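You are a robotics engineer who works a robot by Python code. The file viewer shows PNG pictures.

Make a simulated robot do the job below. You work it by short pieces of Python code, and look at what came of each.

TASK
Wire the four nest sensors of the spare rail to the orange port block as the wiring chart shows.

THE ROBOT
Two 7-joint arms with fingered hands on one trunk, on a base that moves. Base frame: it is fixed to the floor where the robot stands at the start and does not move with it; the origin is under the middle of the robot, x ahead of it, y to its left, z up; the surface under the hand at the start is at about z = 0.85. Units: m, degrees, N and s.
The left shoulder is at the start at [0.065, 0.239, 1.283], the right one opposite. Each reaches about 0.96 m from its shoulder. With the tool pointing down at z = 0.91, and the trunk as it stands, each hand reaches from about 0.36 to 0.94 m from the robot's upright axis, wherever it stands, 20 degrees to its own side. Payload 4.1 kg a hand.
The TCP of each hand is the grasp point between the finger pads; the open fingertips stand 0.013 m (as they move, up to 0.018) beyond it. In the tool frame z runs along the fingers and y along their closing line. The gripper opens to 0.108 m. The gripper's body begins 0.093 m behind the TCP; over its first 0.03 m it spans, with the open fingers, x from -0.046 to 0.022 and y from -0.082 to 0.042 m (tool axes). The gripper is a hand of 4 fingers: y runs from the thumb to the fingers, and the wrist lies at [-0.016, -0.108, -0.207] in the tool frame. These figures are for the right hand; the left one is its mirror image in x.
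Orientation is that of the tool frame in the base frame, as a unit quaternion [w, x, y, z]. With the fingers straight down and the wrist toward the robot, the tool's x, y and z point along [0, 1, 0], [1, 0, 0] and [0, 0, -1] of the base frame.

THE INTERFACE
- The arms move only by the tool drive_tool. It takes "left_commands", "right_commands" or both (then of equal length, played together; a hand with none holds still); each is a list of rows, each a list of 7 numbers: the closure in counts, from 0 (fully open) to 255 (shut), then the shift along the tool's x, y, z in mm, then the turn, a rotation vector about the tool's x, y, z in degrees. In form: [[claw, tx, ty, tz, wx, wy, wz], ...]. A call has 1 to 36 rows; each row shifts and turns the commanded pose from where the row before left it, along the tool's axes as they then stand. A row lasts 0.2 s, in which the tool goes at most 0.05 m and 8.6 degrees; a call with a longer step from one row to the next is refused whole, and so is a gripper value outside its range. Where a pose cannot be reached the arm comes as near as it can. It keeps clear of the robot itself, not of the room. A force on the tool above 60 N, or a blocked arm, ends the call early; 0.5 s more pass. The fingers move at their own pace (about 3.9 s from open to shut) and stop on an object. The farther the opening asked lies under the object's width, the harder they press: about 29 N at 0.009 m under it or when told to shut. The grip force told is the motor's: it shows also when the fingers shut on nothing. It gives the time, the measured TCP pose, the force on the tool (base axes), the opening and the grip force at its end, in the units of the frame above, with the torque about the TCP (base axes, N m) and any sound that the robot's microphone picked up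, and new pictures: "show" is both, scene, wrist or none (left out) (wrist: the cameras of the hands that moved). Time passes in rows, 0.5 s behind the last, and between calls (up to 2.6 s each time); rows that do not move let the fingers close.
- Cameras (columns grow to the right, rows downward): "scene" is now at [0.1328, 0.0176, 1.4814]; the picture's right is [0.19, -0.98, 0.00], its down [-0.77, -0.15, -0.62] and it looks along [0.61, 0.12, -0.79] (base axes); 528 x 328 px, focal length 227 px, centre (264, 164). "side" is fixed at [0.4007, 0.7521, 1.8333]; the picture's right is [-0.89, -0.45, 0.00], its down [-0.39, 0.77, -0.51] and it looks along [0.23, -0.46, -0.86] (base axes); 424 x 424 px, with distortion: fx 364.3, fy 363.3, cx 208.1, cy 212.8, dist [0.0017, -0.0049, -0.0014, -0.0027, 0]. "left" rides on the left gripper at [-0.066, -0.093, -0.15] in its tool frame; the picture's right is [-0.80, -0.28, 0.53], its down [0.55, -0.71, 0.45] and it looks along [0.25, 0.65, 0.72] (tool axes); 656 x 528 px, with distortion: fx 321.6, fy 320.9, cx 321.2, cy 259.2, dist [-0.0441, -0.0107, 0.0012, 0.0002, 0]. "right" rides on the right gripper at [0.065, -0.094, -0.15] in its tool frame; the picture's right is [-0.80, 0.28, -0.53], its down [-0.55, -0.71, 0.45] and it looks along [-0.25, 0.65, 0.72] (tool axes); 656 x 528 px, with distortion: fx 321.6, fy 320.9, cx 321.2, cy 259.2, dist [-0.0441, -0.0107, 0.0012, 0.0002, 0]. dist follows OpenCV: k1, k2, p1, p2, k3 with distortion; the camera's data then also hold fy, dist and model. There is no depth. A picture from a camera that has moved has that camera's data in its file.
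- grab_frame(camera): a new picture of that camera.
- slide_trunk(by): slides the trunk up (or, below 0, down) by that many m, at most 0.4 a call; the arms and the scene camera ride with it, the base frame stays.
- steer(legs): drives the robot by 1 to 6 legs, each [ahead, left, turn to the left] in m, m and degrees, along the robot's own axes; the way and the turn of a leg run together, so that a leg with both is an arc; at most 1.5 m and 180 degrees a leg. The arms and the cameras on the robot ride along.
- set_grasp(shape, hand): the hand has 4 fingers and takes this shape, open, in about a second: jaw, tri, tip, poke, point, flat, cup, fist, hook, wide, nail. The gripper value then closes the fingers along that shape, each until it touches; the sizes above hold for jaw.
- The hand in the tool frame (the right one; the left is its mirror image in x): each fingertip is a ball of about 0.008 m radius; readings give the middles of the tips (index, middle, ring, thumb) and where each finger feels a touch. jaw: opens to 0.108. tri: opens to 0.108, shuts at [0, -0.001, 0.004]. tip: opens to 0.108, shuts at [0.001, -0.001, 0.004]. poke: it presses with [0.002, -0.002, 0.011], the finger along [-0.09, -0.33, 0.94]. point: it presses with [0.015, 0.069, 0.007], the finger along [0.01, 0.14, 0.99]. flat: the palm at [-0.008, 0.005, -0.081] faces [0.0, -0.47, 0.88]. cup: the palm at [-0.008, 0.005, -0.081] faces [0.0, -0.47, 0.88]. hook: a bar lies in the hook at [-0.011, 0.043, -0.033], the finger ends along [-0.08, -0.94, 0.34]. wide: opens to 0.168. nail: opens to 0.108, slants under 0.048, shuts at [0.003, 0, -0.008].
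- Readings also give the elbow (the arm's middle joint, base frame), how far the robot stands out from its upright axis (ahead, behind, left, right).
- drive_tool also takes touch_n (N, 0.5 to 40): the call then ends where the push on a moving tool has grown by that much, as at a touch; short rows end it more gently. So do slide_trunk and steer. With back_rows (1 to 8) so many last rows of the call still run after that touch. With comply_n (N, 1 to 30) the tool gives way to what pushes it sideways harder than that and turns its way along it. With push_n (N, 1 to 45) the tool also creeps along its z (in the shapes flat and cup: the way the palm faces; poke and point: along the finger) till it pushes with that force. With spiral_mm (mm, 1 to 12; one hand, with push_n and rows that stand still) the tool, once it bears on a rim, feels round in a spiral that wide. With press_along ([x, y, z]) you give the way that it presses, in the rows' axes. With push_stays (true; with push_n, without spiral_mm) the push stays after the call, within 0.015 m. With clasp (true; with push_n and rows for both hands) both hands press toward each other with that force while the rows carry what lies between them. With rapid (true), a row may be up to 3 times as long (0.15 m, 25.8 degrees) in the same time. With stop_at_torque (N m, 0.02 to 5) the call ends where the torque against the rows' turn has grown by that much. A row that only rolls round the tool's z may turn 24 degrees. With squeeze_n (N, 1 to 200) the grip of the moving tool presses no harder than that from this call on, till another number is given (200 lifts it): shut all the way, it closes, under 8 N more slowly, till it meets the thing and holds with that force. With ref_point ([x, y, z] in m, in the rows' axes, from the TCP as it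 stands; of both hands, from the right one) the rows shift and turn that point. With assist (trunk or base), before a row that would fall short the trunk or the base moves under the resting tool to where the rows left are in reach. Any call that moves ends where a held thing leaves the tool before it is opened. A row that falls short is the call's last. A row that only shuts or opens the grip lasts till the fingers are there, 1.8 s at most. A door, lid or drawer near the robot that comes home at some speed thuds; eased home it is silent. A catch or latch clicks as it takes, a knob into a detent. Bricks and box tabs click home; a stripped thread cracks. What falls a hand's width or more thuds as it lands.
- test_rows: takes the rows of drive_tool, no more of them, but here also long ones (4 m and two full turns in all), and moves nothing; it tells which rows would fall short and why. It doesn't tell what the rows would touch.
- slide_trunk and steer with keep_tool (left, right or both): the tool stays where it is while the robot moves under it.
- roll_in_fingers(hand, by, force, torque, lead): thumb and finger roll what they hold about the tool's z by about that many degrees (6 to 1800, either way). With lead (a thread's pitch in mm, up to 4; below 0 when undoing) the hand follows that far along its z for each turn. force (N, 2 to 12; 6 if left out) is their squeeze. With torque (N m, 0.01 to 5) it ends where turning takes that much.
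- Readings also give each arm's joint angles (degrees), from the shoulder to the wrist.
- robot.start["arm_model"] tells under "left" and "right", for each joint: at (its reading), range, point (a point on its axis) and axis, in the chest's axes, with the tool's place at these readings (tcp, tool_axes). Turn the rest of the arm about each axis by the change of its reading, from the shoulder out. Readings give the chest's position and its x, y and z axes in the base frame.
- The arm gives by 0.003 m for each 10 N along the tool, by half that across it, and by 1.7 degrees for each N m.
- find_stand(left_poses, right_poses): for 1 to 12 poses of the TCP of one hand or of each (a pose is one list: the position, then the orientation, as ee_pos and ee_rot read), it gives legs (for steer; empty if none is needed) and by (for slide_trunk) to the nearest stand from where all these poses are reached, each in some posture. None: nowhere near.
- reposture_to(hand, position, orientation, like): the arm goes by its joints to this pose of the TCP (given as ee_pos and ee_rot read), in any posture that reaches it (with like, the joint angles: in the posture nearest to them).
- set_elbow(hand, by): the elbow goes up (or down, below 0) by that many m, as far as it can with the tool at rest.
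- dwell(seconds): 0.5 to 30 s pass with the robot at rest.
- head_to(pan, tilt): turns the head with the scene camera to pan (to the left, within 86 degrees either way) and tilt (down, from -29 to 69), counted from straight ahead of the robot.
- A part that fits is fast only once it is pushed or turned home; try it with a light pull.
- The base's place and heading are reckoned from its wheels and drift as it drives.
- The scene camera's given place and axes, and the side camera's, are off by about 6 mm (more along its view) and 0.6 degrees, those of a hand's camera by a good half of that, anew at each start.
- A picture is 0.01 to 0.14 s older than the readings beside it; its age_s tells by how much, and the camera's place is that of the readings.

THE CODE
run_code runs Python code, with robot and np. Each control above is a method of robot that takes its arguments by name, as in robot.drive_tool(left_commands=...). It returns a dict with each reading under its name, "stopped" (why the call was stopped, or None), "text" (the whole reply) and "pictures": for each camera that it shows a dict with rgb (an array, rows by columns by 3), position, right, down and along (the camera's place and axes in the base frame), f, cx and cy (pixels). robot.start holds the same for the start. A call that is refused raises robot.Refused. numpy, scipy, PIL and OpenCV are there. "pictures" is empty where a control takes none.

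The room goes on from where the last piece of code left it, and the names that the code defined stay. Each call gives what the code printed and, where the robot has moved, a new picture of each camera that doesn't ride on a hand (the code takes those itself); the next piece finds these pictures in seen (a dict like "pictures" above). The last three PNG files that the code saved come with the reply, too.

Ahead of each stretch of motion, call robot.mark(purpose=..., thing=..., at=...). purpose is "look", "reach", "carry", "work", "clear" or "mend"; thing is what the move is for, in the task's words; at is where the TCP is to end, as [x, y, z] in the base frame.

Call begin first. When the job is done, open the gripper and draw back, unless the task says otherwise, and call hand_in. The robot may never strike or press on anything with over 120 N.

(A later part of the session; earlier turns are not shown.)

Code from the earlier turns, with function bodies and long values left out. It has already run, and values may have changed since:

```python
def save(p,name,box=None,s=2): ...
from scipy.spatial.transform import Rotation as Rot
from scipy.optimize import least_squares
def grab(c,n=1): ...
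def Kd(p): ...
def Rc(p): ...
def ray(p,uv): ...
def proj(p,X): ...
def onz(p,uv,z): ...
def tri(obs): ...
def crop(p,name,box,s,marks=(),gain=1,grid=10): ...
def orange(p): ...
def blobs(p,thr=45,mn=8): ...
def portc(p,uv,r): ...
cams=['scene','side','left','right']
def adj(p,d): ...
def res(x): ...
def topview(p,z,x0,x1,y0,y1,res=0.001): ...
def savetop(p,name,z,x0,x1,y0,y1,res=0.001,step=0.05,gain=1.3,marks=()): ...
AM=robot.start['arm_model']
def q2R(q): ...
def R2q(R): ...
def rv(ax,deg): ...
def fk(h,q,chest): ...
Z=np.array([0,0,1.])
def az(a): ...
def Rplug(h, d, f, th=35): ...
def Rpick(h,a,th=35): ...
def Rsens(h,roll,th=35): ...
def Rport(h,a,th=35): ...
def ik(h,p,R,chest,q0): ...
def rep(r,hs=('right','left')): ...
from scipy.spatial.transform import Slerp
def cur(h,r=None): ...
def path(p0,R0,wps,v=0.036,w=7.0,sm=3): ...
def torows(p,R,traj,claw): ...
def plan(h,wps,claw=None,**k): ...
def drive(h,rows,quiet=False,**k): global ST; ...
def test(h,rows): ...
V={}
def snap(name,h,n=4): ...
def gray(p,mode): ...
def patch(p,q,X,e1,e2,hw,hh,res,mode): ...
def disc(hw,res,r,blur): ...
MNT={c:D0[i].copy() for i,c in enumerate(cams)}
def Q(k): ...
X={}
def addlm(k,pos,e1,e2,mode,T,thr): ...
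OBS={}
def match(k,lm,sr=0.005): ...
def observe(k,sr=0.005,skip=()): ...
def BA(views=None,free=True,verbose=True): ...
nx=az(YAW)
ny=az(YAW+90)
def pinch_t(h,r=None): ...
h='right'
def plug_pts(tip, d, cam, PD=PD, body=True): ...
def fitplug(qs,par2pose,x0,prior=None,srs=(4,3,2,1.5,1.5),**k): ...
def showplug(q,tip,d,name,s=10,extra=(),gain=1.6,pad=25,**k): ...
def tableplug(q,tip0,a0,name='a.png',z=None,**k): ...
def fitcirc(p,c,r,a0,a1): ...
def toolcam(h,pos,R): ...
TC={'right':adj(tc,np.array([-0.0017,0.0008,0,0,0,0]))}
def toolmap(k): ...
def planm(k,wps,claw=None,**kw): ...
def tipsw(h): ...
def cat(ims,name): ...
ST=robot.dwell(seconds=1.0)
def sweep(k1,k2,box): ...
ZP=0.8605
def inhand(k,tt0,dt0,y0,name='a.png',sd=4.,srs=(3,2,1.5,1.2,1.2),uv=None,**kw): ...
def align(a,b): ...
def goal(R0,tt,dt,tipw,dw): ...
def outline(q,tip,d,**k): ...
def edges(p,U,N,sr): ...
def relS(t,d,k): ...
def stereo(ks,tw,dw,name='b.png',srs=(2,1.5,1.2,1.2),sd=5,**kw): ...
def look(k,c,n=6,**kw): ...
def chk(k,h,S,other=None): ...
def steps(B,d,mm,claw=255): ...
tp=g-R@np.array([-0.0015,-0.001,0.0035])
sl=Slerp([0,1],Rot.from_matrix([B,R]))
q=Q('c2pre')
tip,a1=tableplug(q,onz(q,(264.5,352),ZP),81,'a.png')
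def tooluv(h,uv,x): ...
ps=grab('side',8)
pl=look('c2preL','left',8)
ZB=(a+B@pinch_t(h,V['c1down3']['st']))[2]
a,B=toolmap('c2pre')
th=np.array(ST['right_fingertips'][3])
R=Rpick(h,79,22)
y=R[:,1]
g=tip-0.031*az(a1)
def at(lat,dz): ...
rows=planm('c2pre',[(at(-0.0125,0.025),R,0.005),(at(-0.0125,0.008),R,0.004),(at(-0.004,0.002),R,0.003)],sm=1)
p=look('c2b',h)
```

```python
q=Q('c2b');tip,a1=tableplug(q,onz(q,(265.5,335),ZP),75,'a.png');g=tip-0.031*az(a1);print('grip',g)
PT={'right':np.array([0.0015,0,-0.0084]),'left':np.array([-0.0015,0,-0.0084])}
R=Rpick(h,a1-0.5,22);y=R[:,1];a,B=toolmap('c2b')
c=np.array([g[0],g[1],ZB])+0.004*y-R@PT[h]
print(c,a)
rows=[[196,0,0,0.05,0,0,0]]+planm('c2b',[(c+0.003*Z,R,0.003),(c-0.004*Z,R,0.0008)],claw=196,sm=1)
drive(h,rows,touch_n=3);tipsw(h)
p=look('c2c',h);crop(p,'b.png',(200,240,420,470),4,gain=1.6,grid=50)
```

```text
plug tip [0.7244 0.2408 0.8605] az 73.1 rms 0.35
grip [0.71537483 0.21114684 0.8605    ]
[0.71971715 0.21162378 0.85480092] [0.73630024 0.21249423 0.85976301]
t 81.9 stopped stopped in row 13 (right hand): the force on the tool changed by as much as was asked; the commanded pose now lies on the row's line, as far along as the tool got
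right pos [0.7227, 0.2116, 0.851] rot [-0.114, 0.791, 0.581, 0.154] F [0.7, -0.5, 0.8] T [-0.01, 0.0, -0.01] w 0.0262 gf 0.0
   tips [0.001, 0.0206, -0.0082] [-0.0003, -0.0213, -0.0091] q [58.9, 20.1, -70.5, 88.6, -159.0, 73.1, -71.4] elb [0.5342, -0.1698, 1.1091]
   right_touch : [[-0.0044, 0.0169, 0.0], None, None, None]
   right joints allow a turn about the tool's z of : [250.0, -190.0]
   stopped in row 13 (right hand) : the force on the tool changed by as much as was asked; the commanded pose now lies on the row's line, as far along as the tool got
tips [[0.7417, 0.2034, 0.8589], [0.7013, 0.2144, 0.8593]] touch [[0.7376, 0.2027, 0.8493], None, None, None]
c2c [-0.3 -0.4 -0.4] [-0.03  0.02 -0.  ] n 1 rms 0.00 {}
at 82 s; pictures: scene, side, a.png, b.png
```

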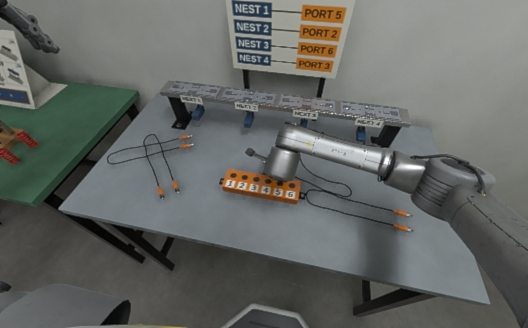

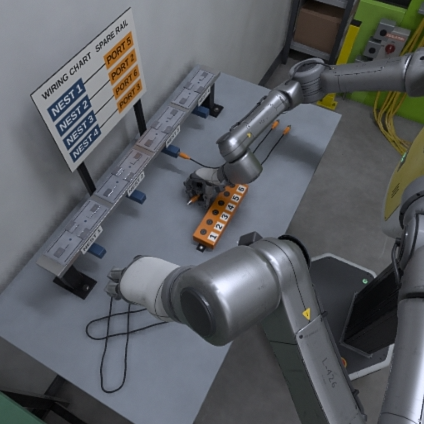

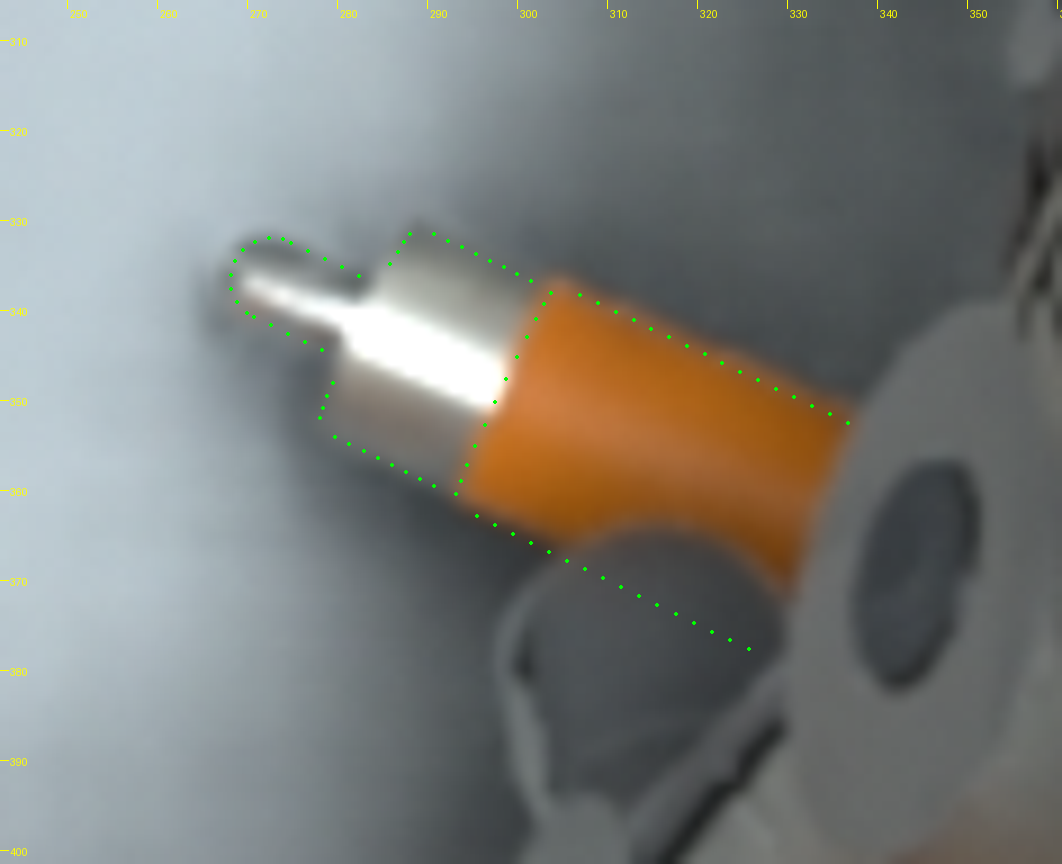

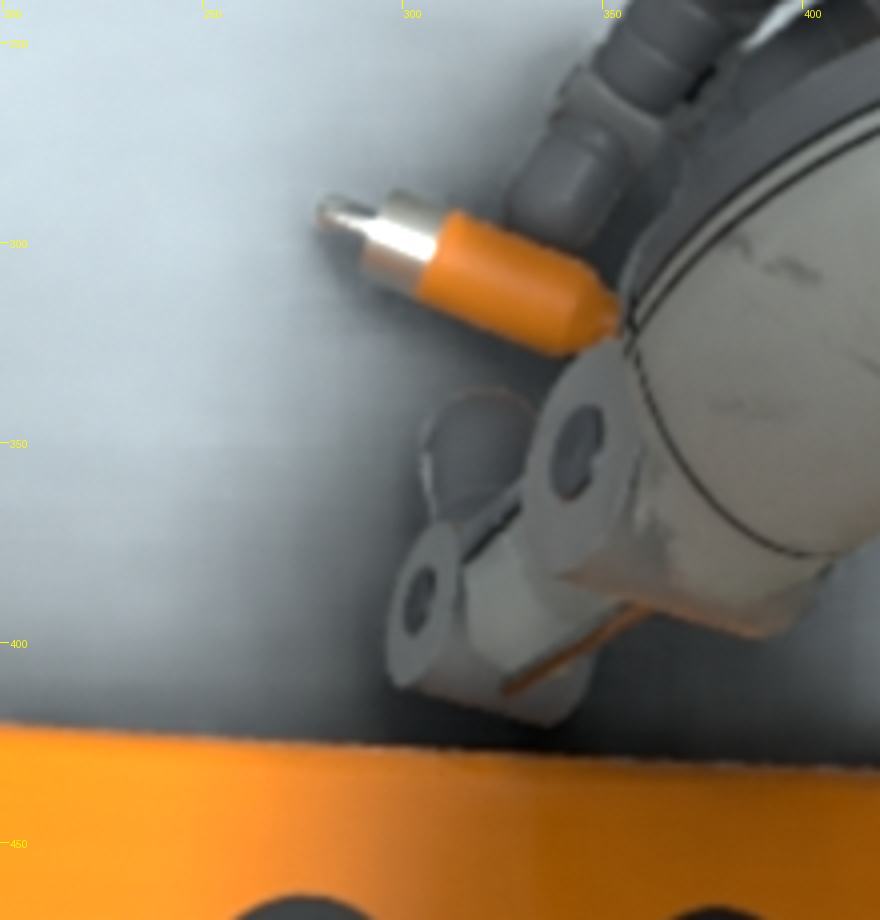

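```python
def shut(h,sq=6):
    a,B=cur(h);drive(h,[[255,0,0,0,0,0,0]]*3,squeeze_n=sq,push_n=3,press_along=list(map(float,B.T@-Z)));tipsw(h)
shut(h,7)
p=snap('c2grip',h);im1=crop(p,None,(260,270,360,370),6,gain=1.7)
if ST[h+'_width']>0.009:
    robot.mark(purpose='carry',thing='plug for port 6',at=list(map(float,X['P6']+0.045*Z)))
    a,B=cur(h);drive(h,steps(B,Z,[2,3,5,8,8,6]));tipsw(h)
    p=snap('c2lift',h);im2=crop(p,None,(260,270,360,370),6,gain=1.7);cat([im1,im2],'a.png')
```

```text
t 84.2 stopped None
right pos [0.7228, 0.212, 0.8504] rot [-0.114, 0.791, 0.581, 0.154] F [0.1, 1.2, 1.7] T [0.02, 0.02, 0.0] w 0.0099 gf 6.3
   tips [0.004, 0.0115, -0.008] [0.001, -0.0125, -0.0091] q [58.8, 20.1, -70.5, 88.6, -159.1, 73.1, -71.3] elb [0.5335, -0.1704, 1.1104]
   left_mean force : [0.07, 0.06, -0.12]
   right_mean force : [-0.02, 0.55, 2.55]
   right_touch : [[0.0028, 0.0064, -0.0072], None, None, [0.0012, -0.0067, -0.0081]]
   right joints allow a turn about the tool's z of : [250.0, -190.0]
tips [[0.734, 0.2092, 0.8593], [0.7101, 0.2133, 0.8592]] touch [[0.7289, 0.21, 0.8581], None, None, [0.7158, 0.2122, 0.8584]]
t 85.8 stopped None
right pos [0.7224, 0.2114, 0.8803] rot [-0.114, 0.791, 0.581, 0.154] F [-0.3, -0.3, 0.0] T [-0.02, 0.01, -0.01] w 0.0095 gf 7.1
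   tips [0.004, 0.0115, -0.008] [0.001, -0.0125, -0.0091] q [61.0, 21.4, -69.4, 91.4, -156.6, 75.8, -71.6] elb [0.54, -0.1743, 1.1274]
   right_touch : [[0.0016, 0.0063, -0.0071], None, None, [0.001, -0.0062, -0.007]]
   right joints allow a turn about the tool's z of : [250.0, -190.0]
tips [[0.7336, 0.2086, 0.8892], [0.7097, 0.2127, 0.8891]] touch [[0.7281, 0.2084, 0.8875], None, None, [0.716, 0.2116, 0.8872]]
at 86 s; pictures: scene, side, a.png
```

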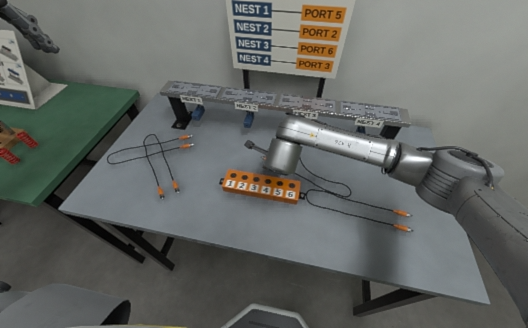

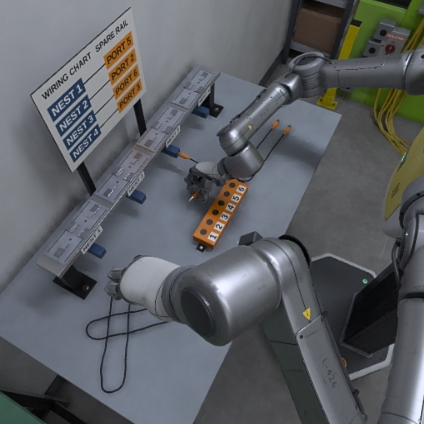

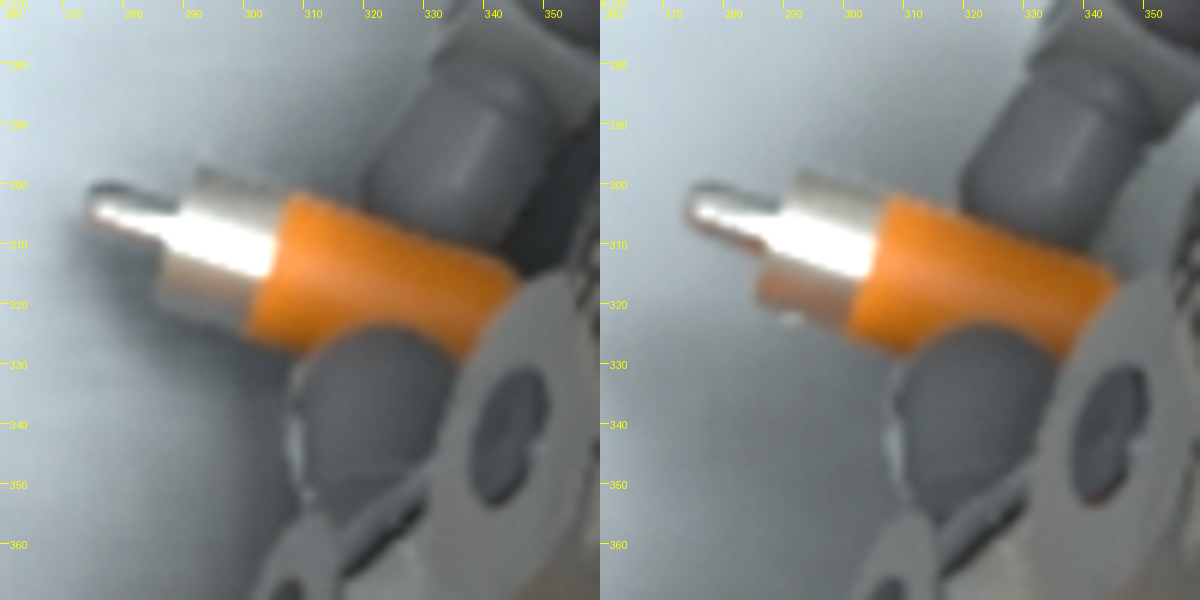

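```python
def touchy(h):
    t=ST[h+'_touch'];return (t[0][1]+t[3][1])/2
YO={'right':0.0007,'left':0.0}
tt,dt=inhand('c2lift',None,[0.927,0,0.375],touchy(h)+YO[h],uv=(273,303),sd=2)
a,B=toolmap('c2lift')
for aa in(-75,-50,-25,0,25):
    tp,R=goal(Rport(h,aa,22),tt,dt,X['P6']+0.03*Z,-Z)
    sl=Slerp([0,1],Rot.from_matrix([B,R]))
    wps=[(a+0.05*Z,sl(0.15).as_matrix()),((a+tp)/2+0.06*Z,sl(0.55).as_matrix()),(tp,R),(tp-0.042*Z,R)]
    rows=planm('c2lift',wps,v=0.025,w=7);print(aa,'angle',np.degrees(Rot.from_matrix(R@B.T).magnitude()).round());test(h,rows)
    q0=np.array(ST['right_joint angles']);ch=np.array(ST['chest position'])
    lo,hi=np.array(AM[h]['range']).T
    for pp_,RR in path(a,B,wps,v=0.025,w=7):
        def f(qq):
            p1,B1,pts=fk(h,qq,ch);return np.r_[(p1-pp_)*1000,np.degrees(Rot.from_matrix(B1@RR.T).as_rotvec())*3,(qq-q0)*0.05]
        q0=least_squares(f,np.clip(q0,lo+.01,hi-.01),bounds=(lo,hi),max_nfev=10).x
    print('   q',q0.round(),fk(h,q0,ch)[2][[3,5]].round(2).tolist())
```

```text
in hand tip [0.0294 0.0002 0.007 ] d [ 0.942 -0.016  0.334] pitch 19.5 yaw -0.9 s 0.0306 axis off [-0.0019  0.0012  0.0053] rms 0.30
-75 angle 97.0
19 rows: every row is in reach
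right fingertips at the last pose, as now bent (base frame): [[0.647, 0.13, 0.9], [0.619, 0.172, 0.929], [0.617, 0.172, 0.949], [0.622, 0.124, 0.902]]
   q [  87.   -7. -112.   75. -137.  114. -114.] [[0.54, 0.04, 1.22], [0.48, 0.27, 0.99]]
-50 angle 105.0
20 rows: every row is in reach
right fingertips at the last pose, as now bent (base frame): [[0.642, 0.133, 0.9], [0.6, 0.16, 0.93], [0.598, 0.159, 0.949], [0.623, 0.117, 0.902]]
   q [  86.    1. -113.   98. -157.  111. -118.] [[0.56, -0.0, 1.23], [0.43, 0.19, 0.99]]
-25 angle 117.0
22 rows: every row is in reach
right fingertips at the last pose, as now bent (base frame): [[0.637, 0.134, 0.9], [0.587, 0.14, 0.93], [0.586, 0.139, 0.949], [0.626, 0.112, 0.902]]
   q [  99.   -4. -131.  111. -164.  100. -102.] [[0.55, 0.04, 1.29], [0.42, 0.1, 0.99]]
0 angle 131.0
24 rows: right hand would fall short: row 15, 16, 17, 18, 19, 20, 21, 22, 23 (row 15: the arm would meet the robot's body; short by 0.006 m and 5.0 degrees; another posture of the arm reaches the last pose; with assist the robot looks for a place from which the rows are in reach)
right fingertips at the last pose, as now bent (base frame): [[0.632, 0.133, 0.9], [0.584, 0.118, 0.93], [0.584, 0.115, 0.949], [0.632, 0.108, 0.902]]
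   q [ 112.  -21. -147.  115. -164.   93.  -80.] [[0.48, 0.15, 1.32], [0.43, 0.06, 1.0]]
25 angle 147.0
26 rows: right hand would fall short: row 11, 12, 13, 14, 15, 16, 17, 18, 19, 20, 21, 22, 23, 24 (row 11: the arm would meet the robot's body; short by 0.008 m and 7.0 degrees; another posture of the arm reaches the last pose; with assist the robot looks for a place from which the rows are in reach)
right fingertips at the last pose, as now bent (base frame): [[0.628, 0.13, 0.9], [0.591, 0.095, 0.93], [0.592, 0.093, 0.949], [0.638, 0.107, 0.902]]
   q [ 116.  -23. -147.  116. -164.   88.  -86.] [[0.46, 0.16, 1.33], [0.43, 0.06, 1.01]]
at 86 s; pictures: scene, side, a.png
```

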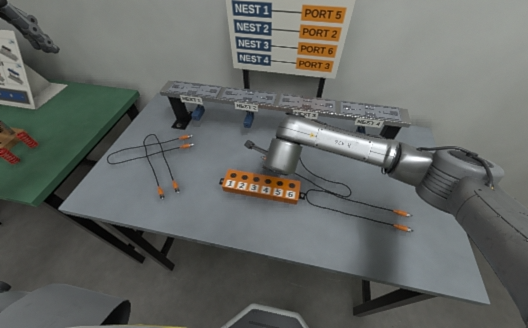

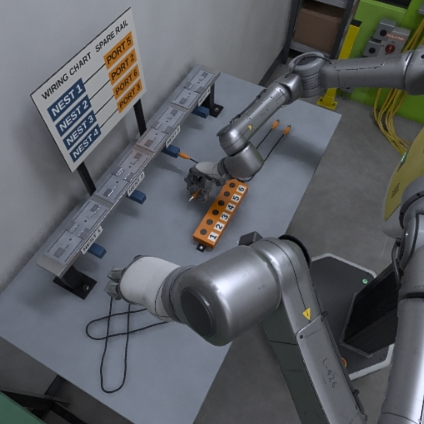

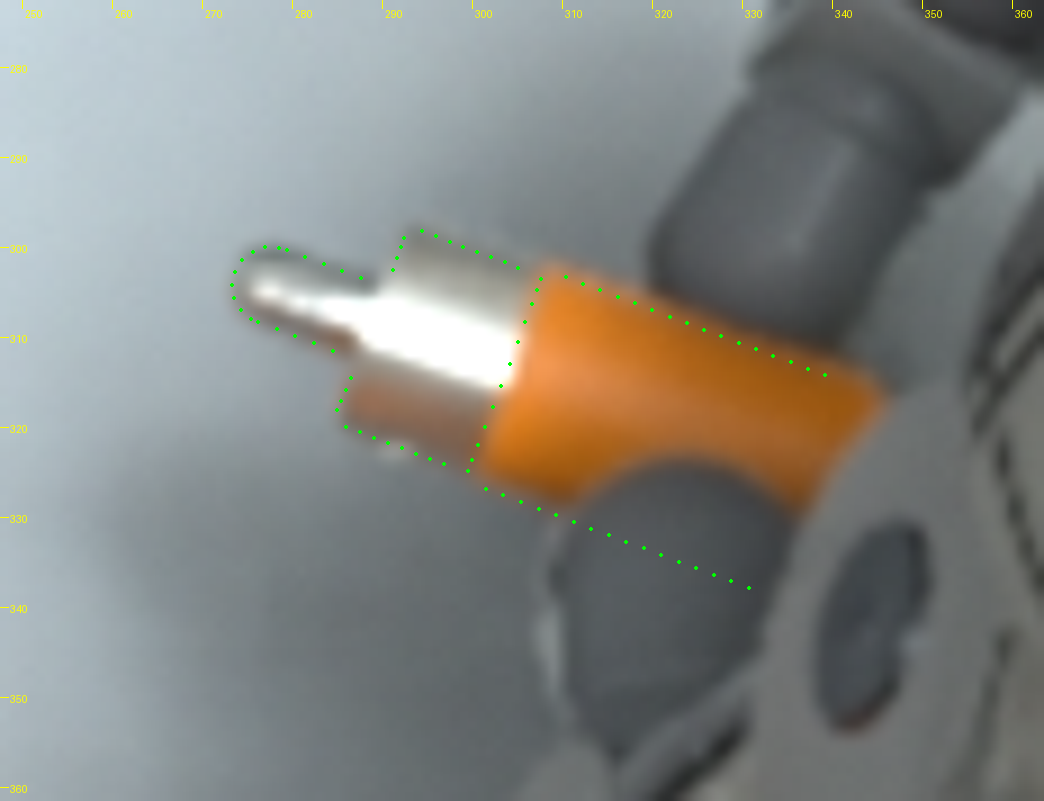

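```python
tp,R=goal(Rport(h,-45,22),tt,dt,X['P6']+0.025*Z,-Z)
sl=Slerp([0,1],Rot.from_matrix([B,R]))
rows=planm('c2lift',[(a+0.05*Z+np.array([-0.01,0,0]),sl(0.15).as_matrix()),((a+tp)/2+0.05*Z+np.array([-0.01,0.01,0]),sl(0.55).as_matrix()),(tp,R)],v=0.02,w=6)
t=test(h,rows)
if 'every row' in t:
    robot.mark(purpose='carry',thing='plug for port 6',at=list(map(float,tp)))
    drive(h,rows,squeeze_n=12);tipsw(h)
    p=look('p6a',h);crop(p,'c.png',(0,0,656,528),2,gain=1.4,grid=50)
    tt,dt=inhand('p6a',tt,dt,touchy(h)+YO[h],sd=3,srs=(5,3,2,1.5,1.2))
    a,B=toolmap('p6a');tw=a+B@tt;dw=B@dt;relS(tw,dw,'P6')
    for c in['scene','side']: look('p6a'+c,c,10)
    cat([showplug(Q('p6a'+c),tw,dw,None,s=16,pad=14,extra=[proj(Q('p6a'+c),tw-0.055*dw)]) for c in['scene','side']],'b.png')
```

```text
21 rows: every row is in reach
right fingertips at the last pose, as now bent (base frame): [[0.641, 0.134, 0.937], [0.597, 0.156, 0.966], [0.595, 0.155, 0.986], [0.624, 0.116, 0.939]]
t 90.4 stopped None
right pos [0.6388, 0.1206, 0.9379] rot [0.533, 0.315, 0.754, -0.219] F [-0.5, 0.5, 0.3] T [-0.05, -0.01, -0.03] w 0.0078 gf 12.6
   tips [0.0026, 0.0108, -0.006] [0.0021, -0.0116, -0.0088] q [98.1, -1.4, -118.1, 103.6, -147.7, 106.2, -108.7] elb [0.5551, 0.0282, 1.2982]
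   right_touch : [[0.0021, 0.0066, -0.006], None, None, [0.0005, -0.0067, -0.0068]]
   right joints allow a turn about the tool's z of : [10.0, -60.0]
tips [[0.6419, 0.1328, 0.9375], [0.6242, 0.1188, 0.9388]] touch [[0.639, 0.1298, 0.938], None, None, [0.6294, 0.1205, 0.9397]]
p6a [0.1 2.2 1.1] [0.04 0.04 0.06] n 12 rms 0.15 {}
in hand tip [ 0.0294 -0.0008  0.0066] d [ 0.944 -0.048  0.327] pitch 19.1 yaw -2.7 s 0.0301 axis off [-0.0014  0.001   0.0041] rms 0.24
tip rel P6 (along,left,up) mm [-3.12  0.33 24.49] dir [-0.037 -0.019 -0.999]
p6aside [-0.1 -0.  -0. ] [ 0.02 -0.01 -0.  ] n 9 rms 0.09 {}
at 90 s; pictures: scene, side, c.png, a.png, b.png
```

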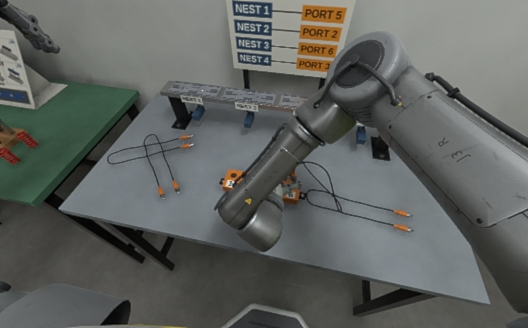

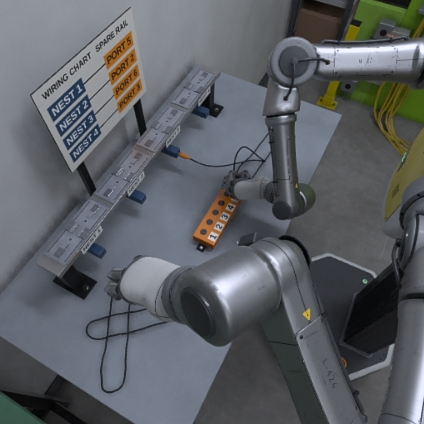

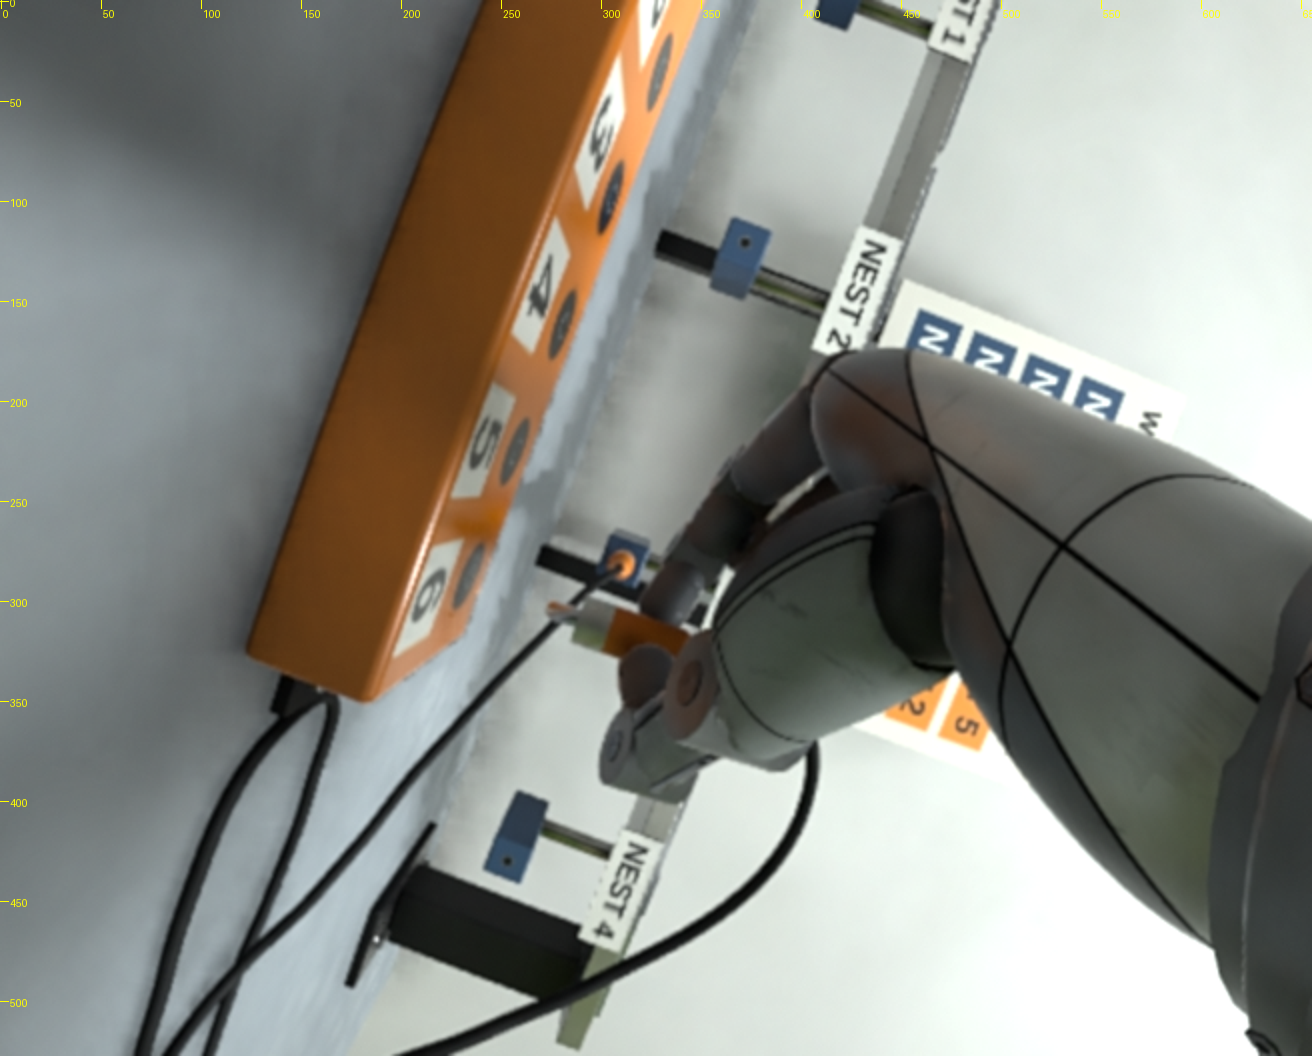

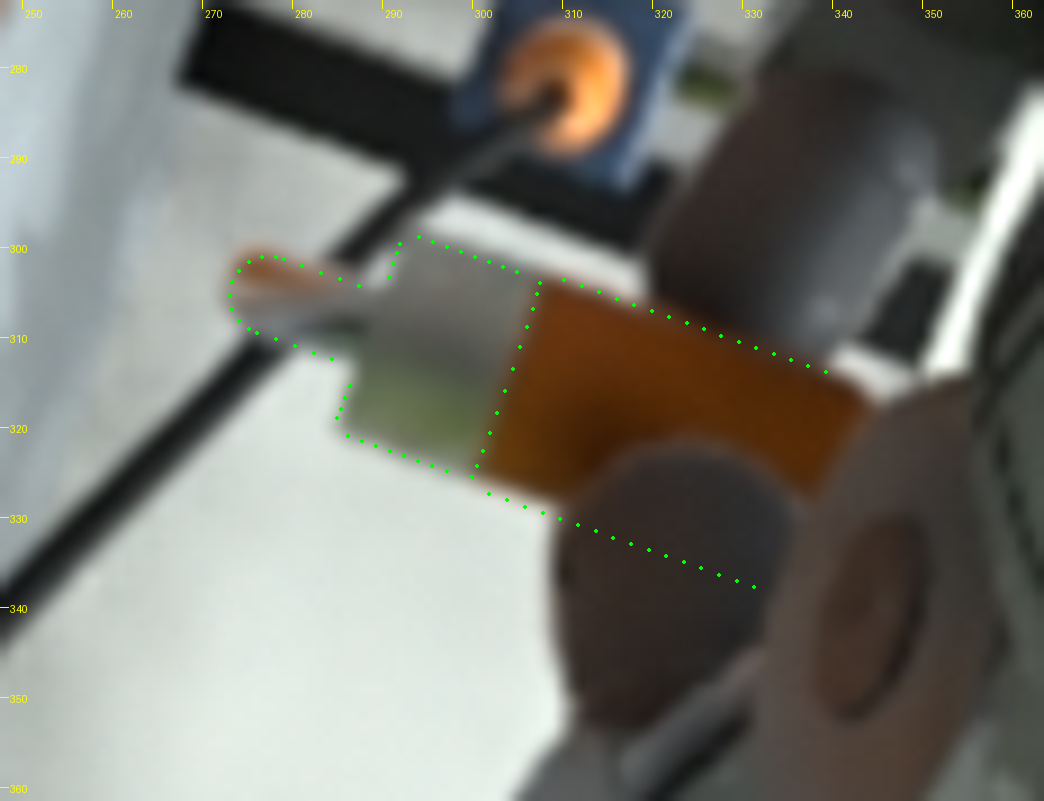

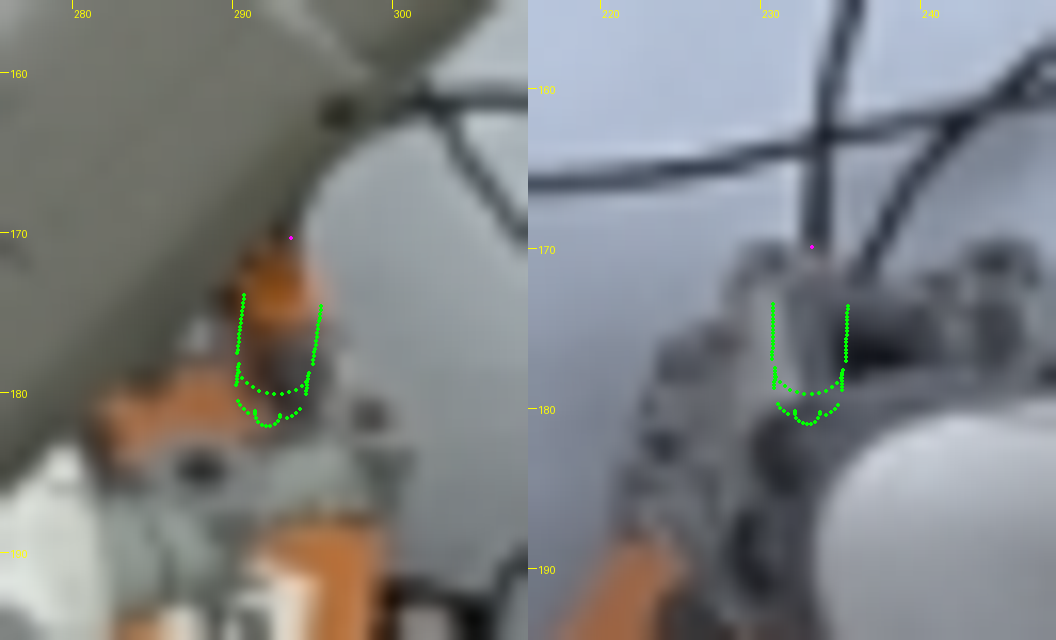

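```python
KEEP=['0scene','2scene','0side','0left','2left','0right','2right','c1pre','c1grip','s3pre','s3b','c2pre','p6a']
BA(KEEP)
for k in ['P1','P6','S1','S3','S4','C2','LA2']: print(k,X[k].round(4))
for c in cams: print(c,(MNT[c][:3]*1000).round(1),np.degrees(MNT[c][3:]).round(2))
a,B=toolmap('p6a');relS(a+B@tt,B@dt,'P6')
tp,R=goal(B,tt,dt,X['P6']+0.004*Z,-Z)
drive(h,planm('p6a',[(tp,R)],v=0.007,sm=2));tipsw(h)
p=look('p6b',h);print(OBS['p6b'].keys())
tt2,dt2=inhand('p6b',tt,dt,0.0007,sd=2,srs=(2,1.5,1.2))
a,B=toolmap('p6b');tw=a+B@tt;dw=B@dt;relS(tw,dw,'P6')
showplug(Q('p6b'),tw,dw,'a.png',s=8,pad=30,extra=[proj(Q('p6b'),[X['P6']+0.01*az(t) for t in range(0,360,30)]+[X['P6']])])
for c in['scene','side']: look('p6b'+c,c,10)
cat([showplug(Q('p6b'+c),tw,dw,None,s=16,pad=14,extra=[proj(Q('p6b'+c),tw-0.055*dw),proj(Q('p6b'+c),tw-0.075*dw)]) for c in['scene','side']],'b.png')
```

```text
0scene [-0.2 -0.2  0.1] [-0.03  0.02  0.01] n 19 rms 0.10 {}
2scene [0.2 0.3 0.1] [ 0.02  0.02 -0.05] n 20 rms 0.14 {}
0side [ 0.1 -0.2  0.3] [0.03 0.   0.01] n 20 rms 0.10 {}
0left [-0.5 -0.   0.6] [ 0.02 -0.02  0.05] n 27 rms 0.11 {}
2left [0.4 1.1 0.2] [ 0.02 -0.06  0.05] n 17 rms 0.13 {'C2': [-0.5, -0.1]}
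0right [-1.2 -0.2  0.3] [ 0.05 -0.04  0.04] n 16 rms 0.09 {}
2right [ 0.3 -0.  -0.3] [ 0.   -0.01 -0.01] n 9 rms 0.17 {}
c1pre [ 0.  -0.9 -0.3] [-0.06  0.06 -0.02] n 8 rms 0.07 {}
c1grip [-0.  -0.6 -0.3] [-0.05  0.02  0.  ] n 6 rms 0.03 {}
s3pre [ 0.2  0.2 -0.5] [-0.07 -0.13 -0.03] n 8 rms 0.08 {}
s3b [ 0.1 -0.1  0.7] [-0.01 -0.03 -0.05] n 7 rms 0.06 {}
c2pre [ 0.4  0.3 -0.4] [ 0.01  0.04 -0.02] n 5 rms 0.01 {}
p6a [-0.1  1.1  0.4] [0.03 0.02 0.02] n 12 rms 0.07 {}
P1 [0.6401 0.3113 0.8837]
P6 [0.6358 0.1213 0.8837]
S1 [0.8425 0.5121 0.9215]
S3 [0.8338 0.1122 0.9215]
S4 [ 0.8295 -0.0878  0.9215]
C2 [0.7101 0.2652 0.8612]
LA2 [0.8508 0.3335 0.9954]
scene [0.1 1.4 1.7] [-0.08  0.29 -0.3 ]
side [ 0.9 -2.2  3.1] [0.21 0.01 0.09]
left [-0.3  3.5  2.6] [ 0.09 -0.17  0.2 ]
right [-1.3 -0.4 -1.2] [-0.21 -0.17 -0.17]
tip rel P6 (along,left,up) mm [-3.04  0.35 24.54] dir [-0.036 -0.02  -0.999]
t 92.0 stopped None
right pos [0.6411, 0.119, 0.9154] rot [0.546, 0.32, 0.748, -0.201] F [-0.1, -0.4, 0.2] T [-0.01, 0.0, 0.01] w 0.008 gf 12.4
   tips [0.0026, 0.0108, -0.006] [0.0009, -0.013, -0.0098] q [93.0, -1.5, -119.0, 101.9, -153.9, 109.0, -109.4] elb [0.5563, 0.0227, 1.2666]
   right_touch : [[0.0018, 0.0057, -0.0056], None, None, [0.0004, -0.0076, -0.0069]]
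   right joints allow a turn about the tool's z of : [10.0, -60.0]
tips [[0.644, 0.1313, 0.9154], [0.6251, 0.1163, 0.9171]] touch [[0.6409, 0.1272, 0.9158], None, None, [0.631, 0.1182, 0.9169]]
p6b [-0.8  1.1  0.1] [ 0.1   0.04 -0.06] n 6 rms 0.07 {}
dict_keys(['S2', 'LA2', 'LB2', 'S4', 'LA4', 'LB4'])
in hand tip [ 0.0295 -0.001   0.0064] d [ 0.945 -0.054  0.321] pitch 18.8 yaw -3.1 s 0.0308 axis off [-0.0014  0.0018  0.0045] rms 0.23
tip rel P6 (along,left,up) mm [ 0.4  -0.58  3.87] dir [ 0.003  0.    -1.   ]
p6bscene [ 0.   0.3 -0.1] [ 0.04 -0.    0.01] n 3 rms 0.06 {}
p6bside [ 0.  -0.1  0.1] [0.02 0.   0.02] n 9 rms 0.08 {}
at 92 s; pictures: scene, side, a.png, b.png
```

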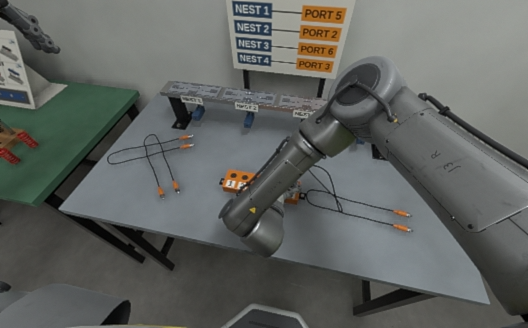

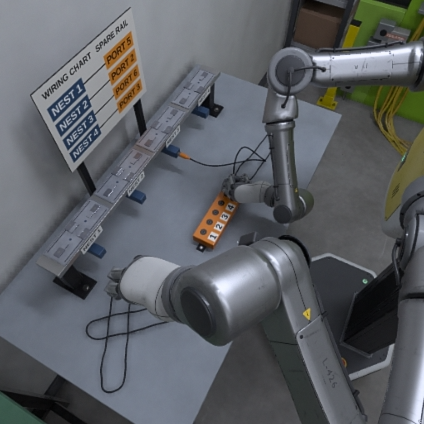

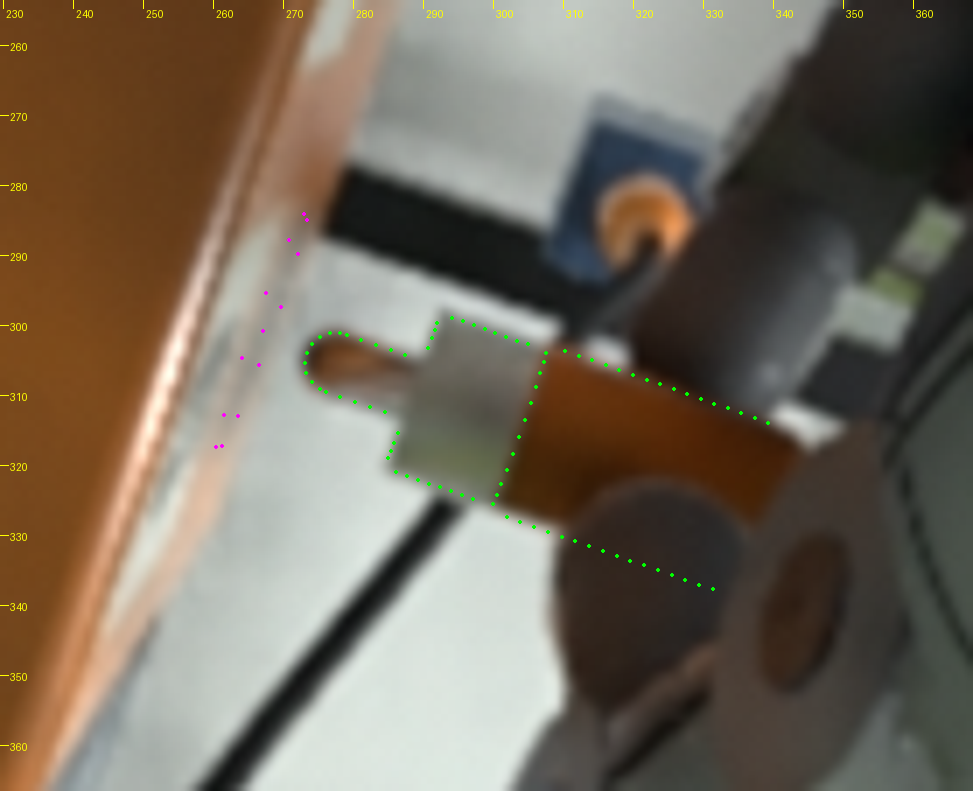

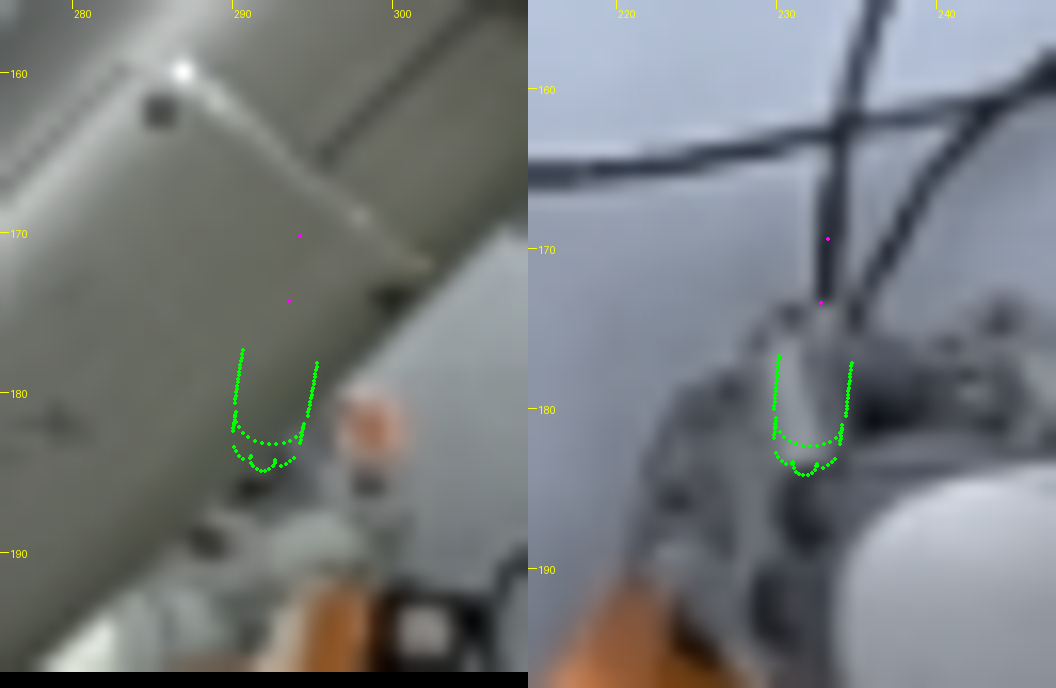

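```python
a,B=toolmap('p6b');c=a+0.0002*nx+0.0005*ny
robot.mark(purpose='work',thing='plug into port 6',at=list(map(float,c-0.013*Z)))
drive(h,planm('p6b',[(c-0.003*Z,B,0.001),(c-0.009*Z,B,0.0008)],sm=1)+steps(B,Z,[0,0]),touch_n=8,squeeze_n=19);tipsw(h)
chk('p6c',h,'P6')
```

```text
t 95.3 stopped None
right pos [0.6421, 0.1197, 0.9093] rot [0.546, 0.32, 0.748, -0.201] F [-1.5, -0.6, 4.8] T [0.0, 0.08, -0.01] w 0.0074 gf 19.1
   tips [0.0033, 0.0092, -0.0078] [0.0022, -0.0116, -0.0094] q [91.2, -1.3, -118.7, 100.9, -155.7, 109.1, -110.7] elb [0.5594, 0.017, 1.2551]
   left_mean force : [-0.08, 0.0, -0.1]
   right_mean force : [-0.84, -0.03, 5.25]
   right_touch : [[0.0024, 0.0058, -0.0069], None, None, [0.0013, -0.0071, -0.0061]]
   right joints allow a turn about the tool's z of : [10.0, -60.0]
tips [[0.6425, 0.1322, 0.9092], [0.6271, 0.1181, 0.9097]] touch [[0.6409, 0.129, 0.9095], None, None, [0.6327, 0.1189, 0.9097]]
p6c [0.  0.1 0.7] [ 0.03  0.03 -0.09] n 6 rms 0.03 {}
tip rel P6 (along,left,up) mm [ 0.97  0.59 -3.47] dir [ 0.004 -0.    -1.   ]
at 95 s; pictures: scene, side, a.png
```

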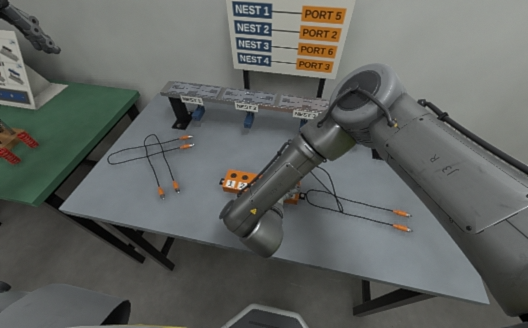

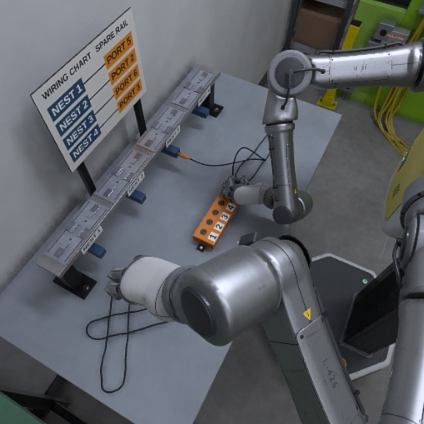

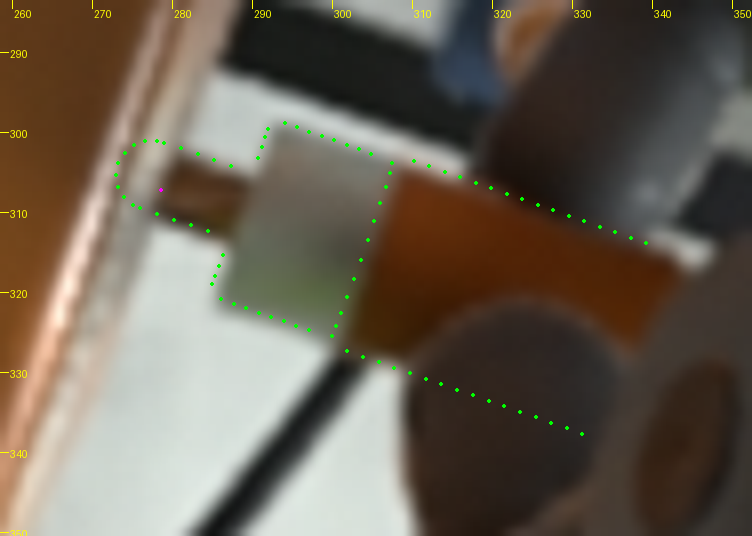

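```python
a,B=toolmap('p6c');c=a-0.0006*nx-0.0002*ny
drive(h,planm('p6c',[(c-0.001*Z,B,0.0008),(c-0.008*Z,B,0.0008)],sm=1),touch_n=9,squeeze_n=23);tipsw(h)
chk('p6d',h,'P6')
```

```text
t 98.2 stopped None
right pos [0.6411, 0.1205, 0.9019] rot [0.547, 0.32, 0.747, -0.201] F [-1.0, -1.2, 10.7] T [0.03, 0.06, -0.01] w 0.0074 gf 23.3
   tips [0.0048, 0.0099, -0.0084] [0.0022, -0.0116, -0.0094] q [90.5, -1.8, -119.3, 99.9, -156.1, 109.0, -110.5] elb [0.5588, 0.0205, 1.2517]
   right_touch : [[0.0032, 0.0062, -0.0071], None, None, [0.0026, -0.0068, -0.0066]]
   right joints allow a turn about the tool's z of : [10.0, -60.0]
   heard : snap
tips [[0.6413, 0.1343, 0.9005], [0.6261, 0.1189, 0.9023]] touch [[0.6399, 0.1304, 0.9015], None, None, [0.6313, 0.1206, 0.9012]]
p6d [0.3 1.  0.2] [ 0.08  0.05 -0.17] n 6 rms 0.04 {}
tip rel P6 (along,left,up) mm [ 0.48  1.27 -9.38] dir [ 0.006  0.    -1.   ]
at 98 s; pictures: scene, side, a.png
```

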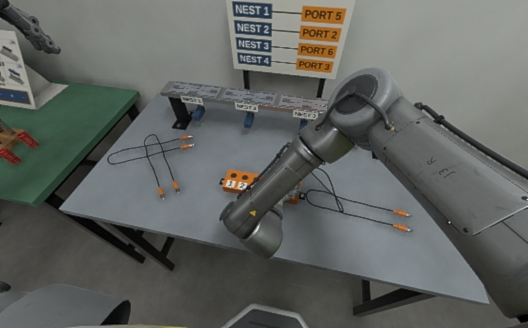

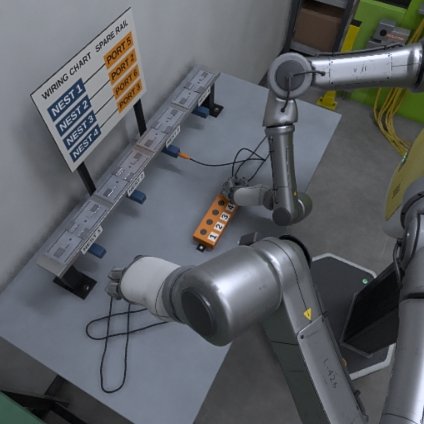

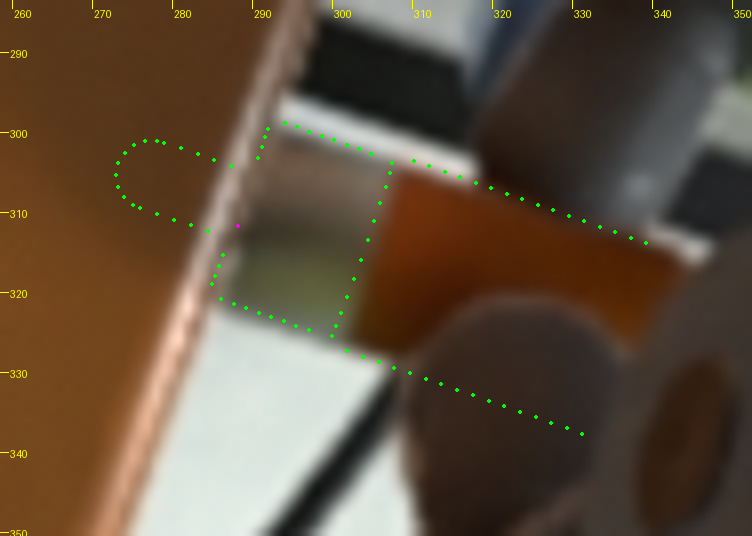

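```python
a,B=toolmap('p6d')
drive(h,steps(B,-Z,[0.4,-1.5,-1.5,-1.2,-0.8,-0.5,0,0,0]));chk('p6e',h,'P6')
look('sc1','scene',8);look('sd1','side',8)
cat([savetop(Q(k),None,0.857,0.48,0.9,-0.3,0.2,res=0.0006) for k in['sc1','sd1']],'b.png')
ch=np.array(ST['chest position']);rng=np.random.default_rng(0)
def sols(h,p,R,n=14):
    lo,hi=np.array(AM[h]['range']).T;out=[]
    for i in range(n):
        q,e,pts=ik(h,p,R,ch,rng.uniform(lo,hi)*0.8)
        if e<0.5 and not any(np.abs(q-o[0]).max()<25 for o in out): out.append((q,pts))
    for q,pts in out: print('   ',q.round().astype(int).tolist(),'margin',int(np.minimum(q-lo,hi-q).min()),'elb',pts[3].round(2),'wr',pts[5].round(2))
for nm,p_,R_ in [('D1',X['D1'],Rpick('right',-96,22)),('S4',X['S4']-0.02*nx,Rsens('right',40,22)),('P3 60',X['P3']+0.02*Z,Rport('right',60,22)),('P3 20',X['P3']+0.02*Z,Rport('right',20,22)),('P3 -20',X['P3']+0.02*Z,Rport('right',-20,22))]:
    print(nm);sols('right',p_,R_)
```

```text
t 100.5 stopped None
right pos [0.6414, 0.1194, 0.9052] rot [0.547, 0.32, 0.747, -0.201] F [1.4, 1.4, -4.6] T [-0.02, -0.05, -0.02] w 0.0073 gf 22.8
   tips [0.0044, 0.0117, -0.0079] [0.0022, -0.0116, -0.0094] q [90.8, -1.8, -119.2, 100.4, -155.8, 109.2, -110.2] elb [0.5553, 0.0188, 1.2523]
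   left_mean force : [0.15, 0.21, -0.33]
   right_mean force : [1.18, 0.21, -4.64]
   right_touch : [[0.0027, 0.0059, -0.0056], None, None, [0.0016, -0.0058, -0.0058]]
   right joints allow a turn about the tool's z of : [10.0, -60.0]
p6e [-0.1  1.1  0.6] [ 0.17 -0.05 -0.13] n 6 rms 0.05 {}
tip rel P6 (along,left,up) mm [ 0.59  0.49 -8.43] dir [ 0.006  0.    -1.   ]
sc1 [-0.   0.2 -0.1] [0.04 0.01 0.01] n 3 rms 0.04 {}
sd1 [ 0.1 -0.1  0.2] [0.02 0.01 0.03] n 9 rms 0.10 {}
D1
    [74, 46, -109, 69, -69, 91, 45] margin 23 elb [ 0.53 -0.3   1.25] wr [ 0.73 -0.13  1.05]
    [94, -16, 137, 90, 53, 74, -29] margin 7 elb [0.53 0.06 1.25] wr [ 0.73 -0.13  1.05]
    [66, 49, -89, 93, 104, -99, -110] margin 16 elb [ 0.51 -0.33  1.22] wr [ 0.73 -0.13  1.05]
S4
    [32, 10, -9, 94, 12, -105, 125] margin 9 elb [ 0.42 -0.16  0.98] wr [ 0.72 -0.12  1.13]
    [90, 52, -121, 104, 65, -40, -170] margin 1 elb [ 0.53 -0.31  1.35] wr [ 0.72 -0.12  1.13]
    [50, 49, -60, 102, 52, -78, 166] margin 6 elb [ 0.47 -0.36  1.15] wr [ 0.72 -0.12  1.13]
    [71, 54, -85, 81, -104, 57, -27] margin 58 elb [ 0.51 -0.35  1.26] wr [ 0.72 -0.12  1.13]
    [100, -21, 133, 80, -77, -55, 56] margin 2 elb [0.52 0.1  1.28] wr [ 0.72 -0.12  1.13]
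    [100, -23, 139, 103, 120, 57, -150] margin 0 elb [0.51 0.11 1.27] wr [ 0.72 -0.12  1.13]
P3 60
    [46, 31, -77, 83, -36, 33, 4] margin 54 elb [ 0.47 -0.26  1.06] wr [0.64 0.02 1.  ]
    [31, 22, -44, 102, 92, -53, -131] margin 40 elb [ 0.41 -0.23  0.99] wr [0.64 0.02 1.  ]
    [28, 16, -39, 78, -80, 61, 23] margin 39 elb [ 0.39 -0.2   0.97] wr [0.64 0.02 1.  ]
P3 20
    [32, 27, -76, 105, -22, -26, -13] margin 38 elb [ 0.4  -0.25  0.99] wr [0.5  0.07 1.  ]
    [7, 4, -29, 100, -131, 41, 62] margin 27 elb [ 0.26 -0.14  0.91] wr [0.5  0.07 1.  ]
    [10, 10, -51, 112, 16, -37, -77] margin 31 elb [ 0.27 -0.17  0.91] wr [0.5  0.07 1.  ]
P3 -20
    [59, 12, -87, 108, 164, 89, -164] margin 0 elb [ 0.52 -0.12  1.09] wr [0.43 0.2  1.  ]
    [7, -3, -45, 110, 147, 53, 137] margin 17 elb [ 0.25 -0.08  0.91] wr [0.43 0.2  1.  ]
    [6, -6, -58, 93, -53, -50, -19] margin 17 elb [ 0.23 -0.06  0.91] wr [0.43 0.2  1.  ]
    [43, 11, -92, 97, -33, -80, 19] margin 33 elb [ 0.45 -0.14  1.  ] wr [0.43 0.2  1.  ]
at 100 s; pictures: scene, side, a.png, b.png
```

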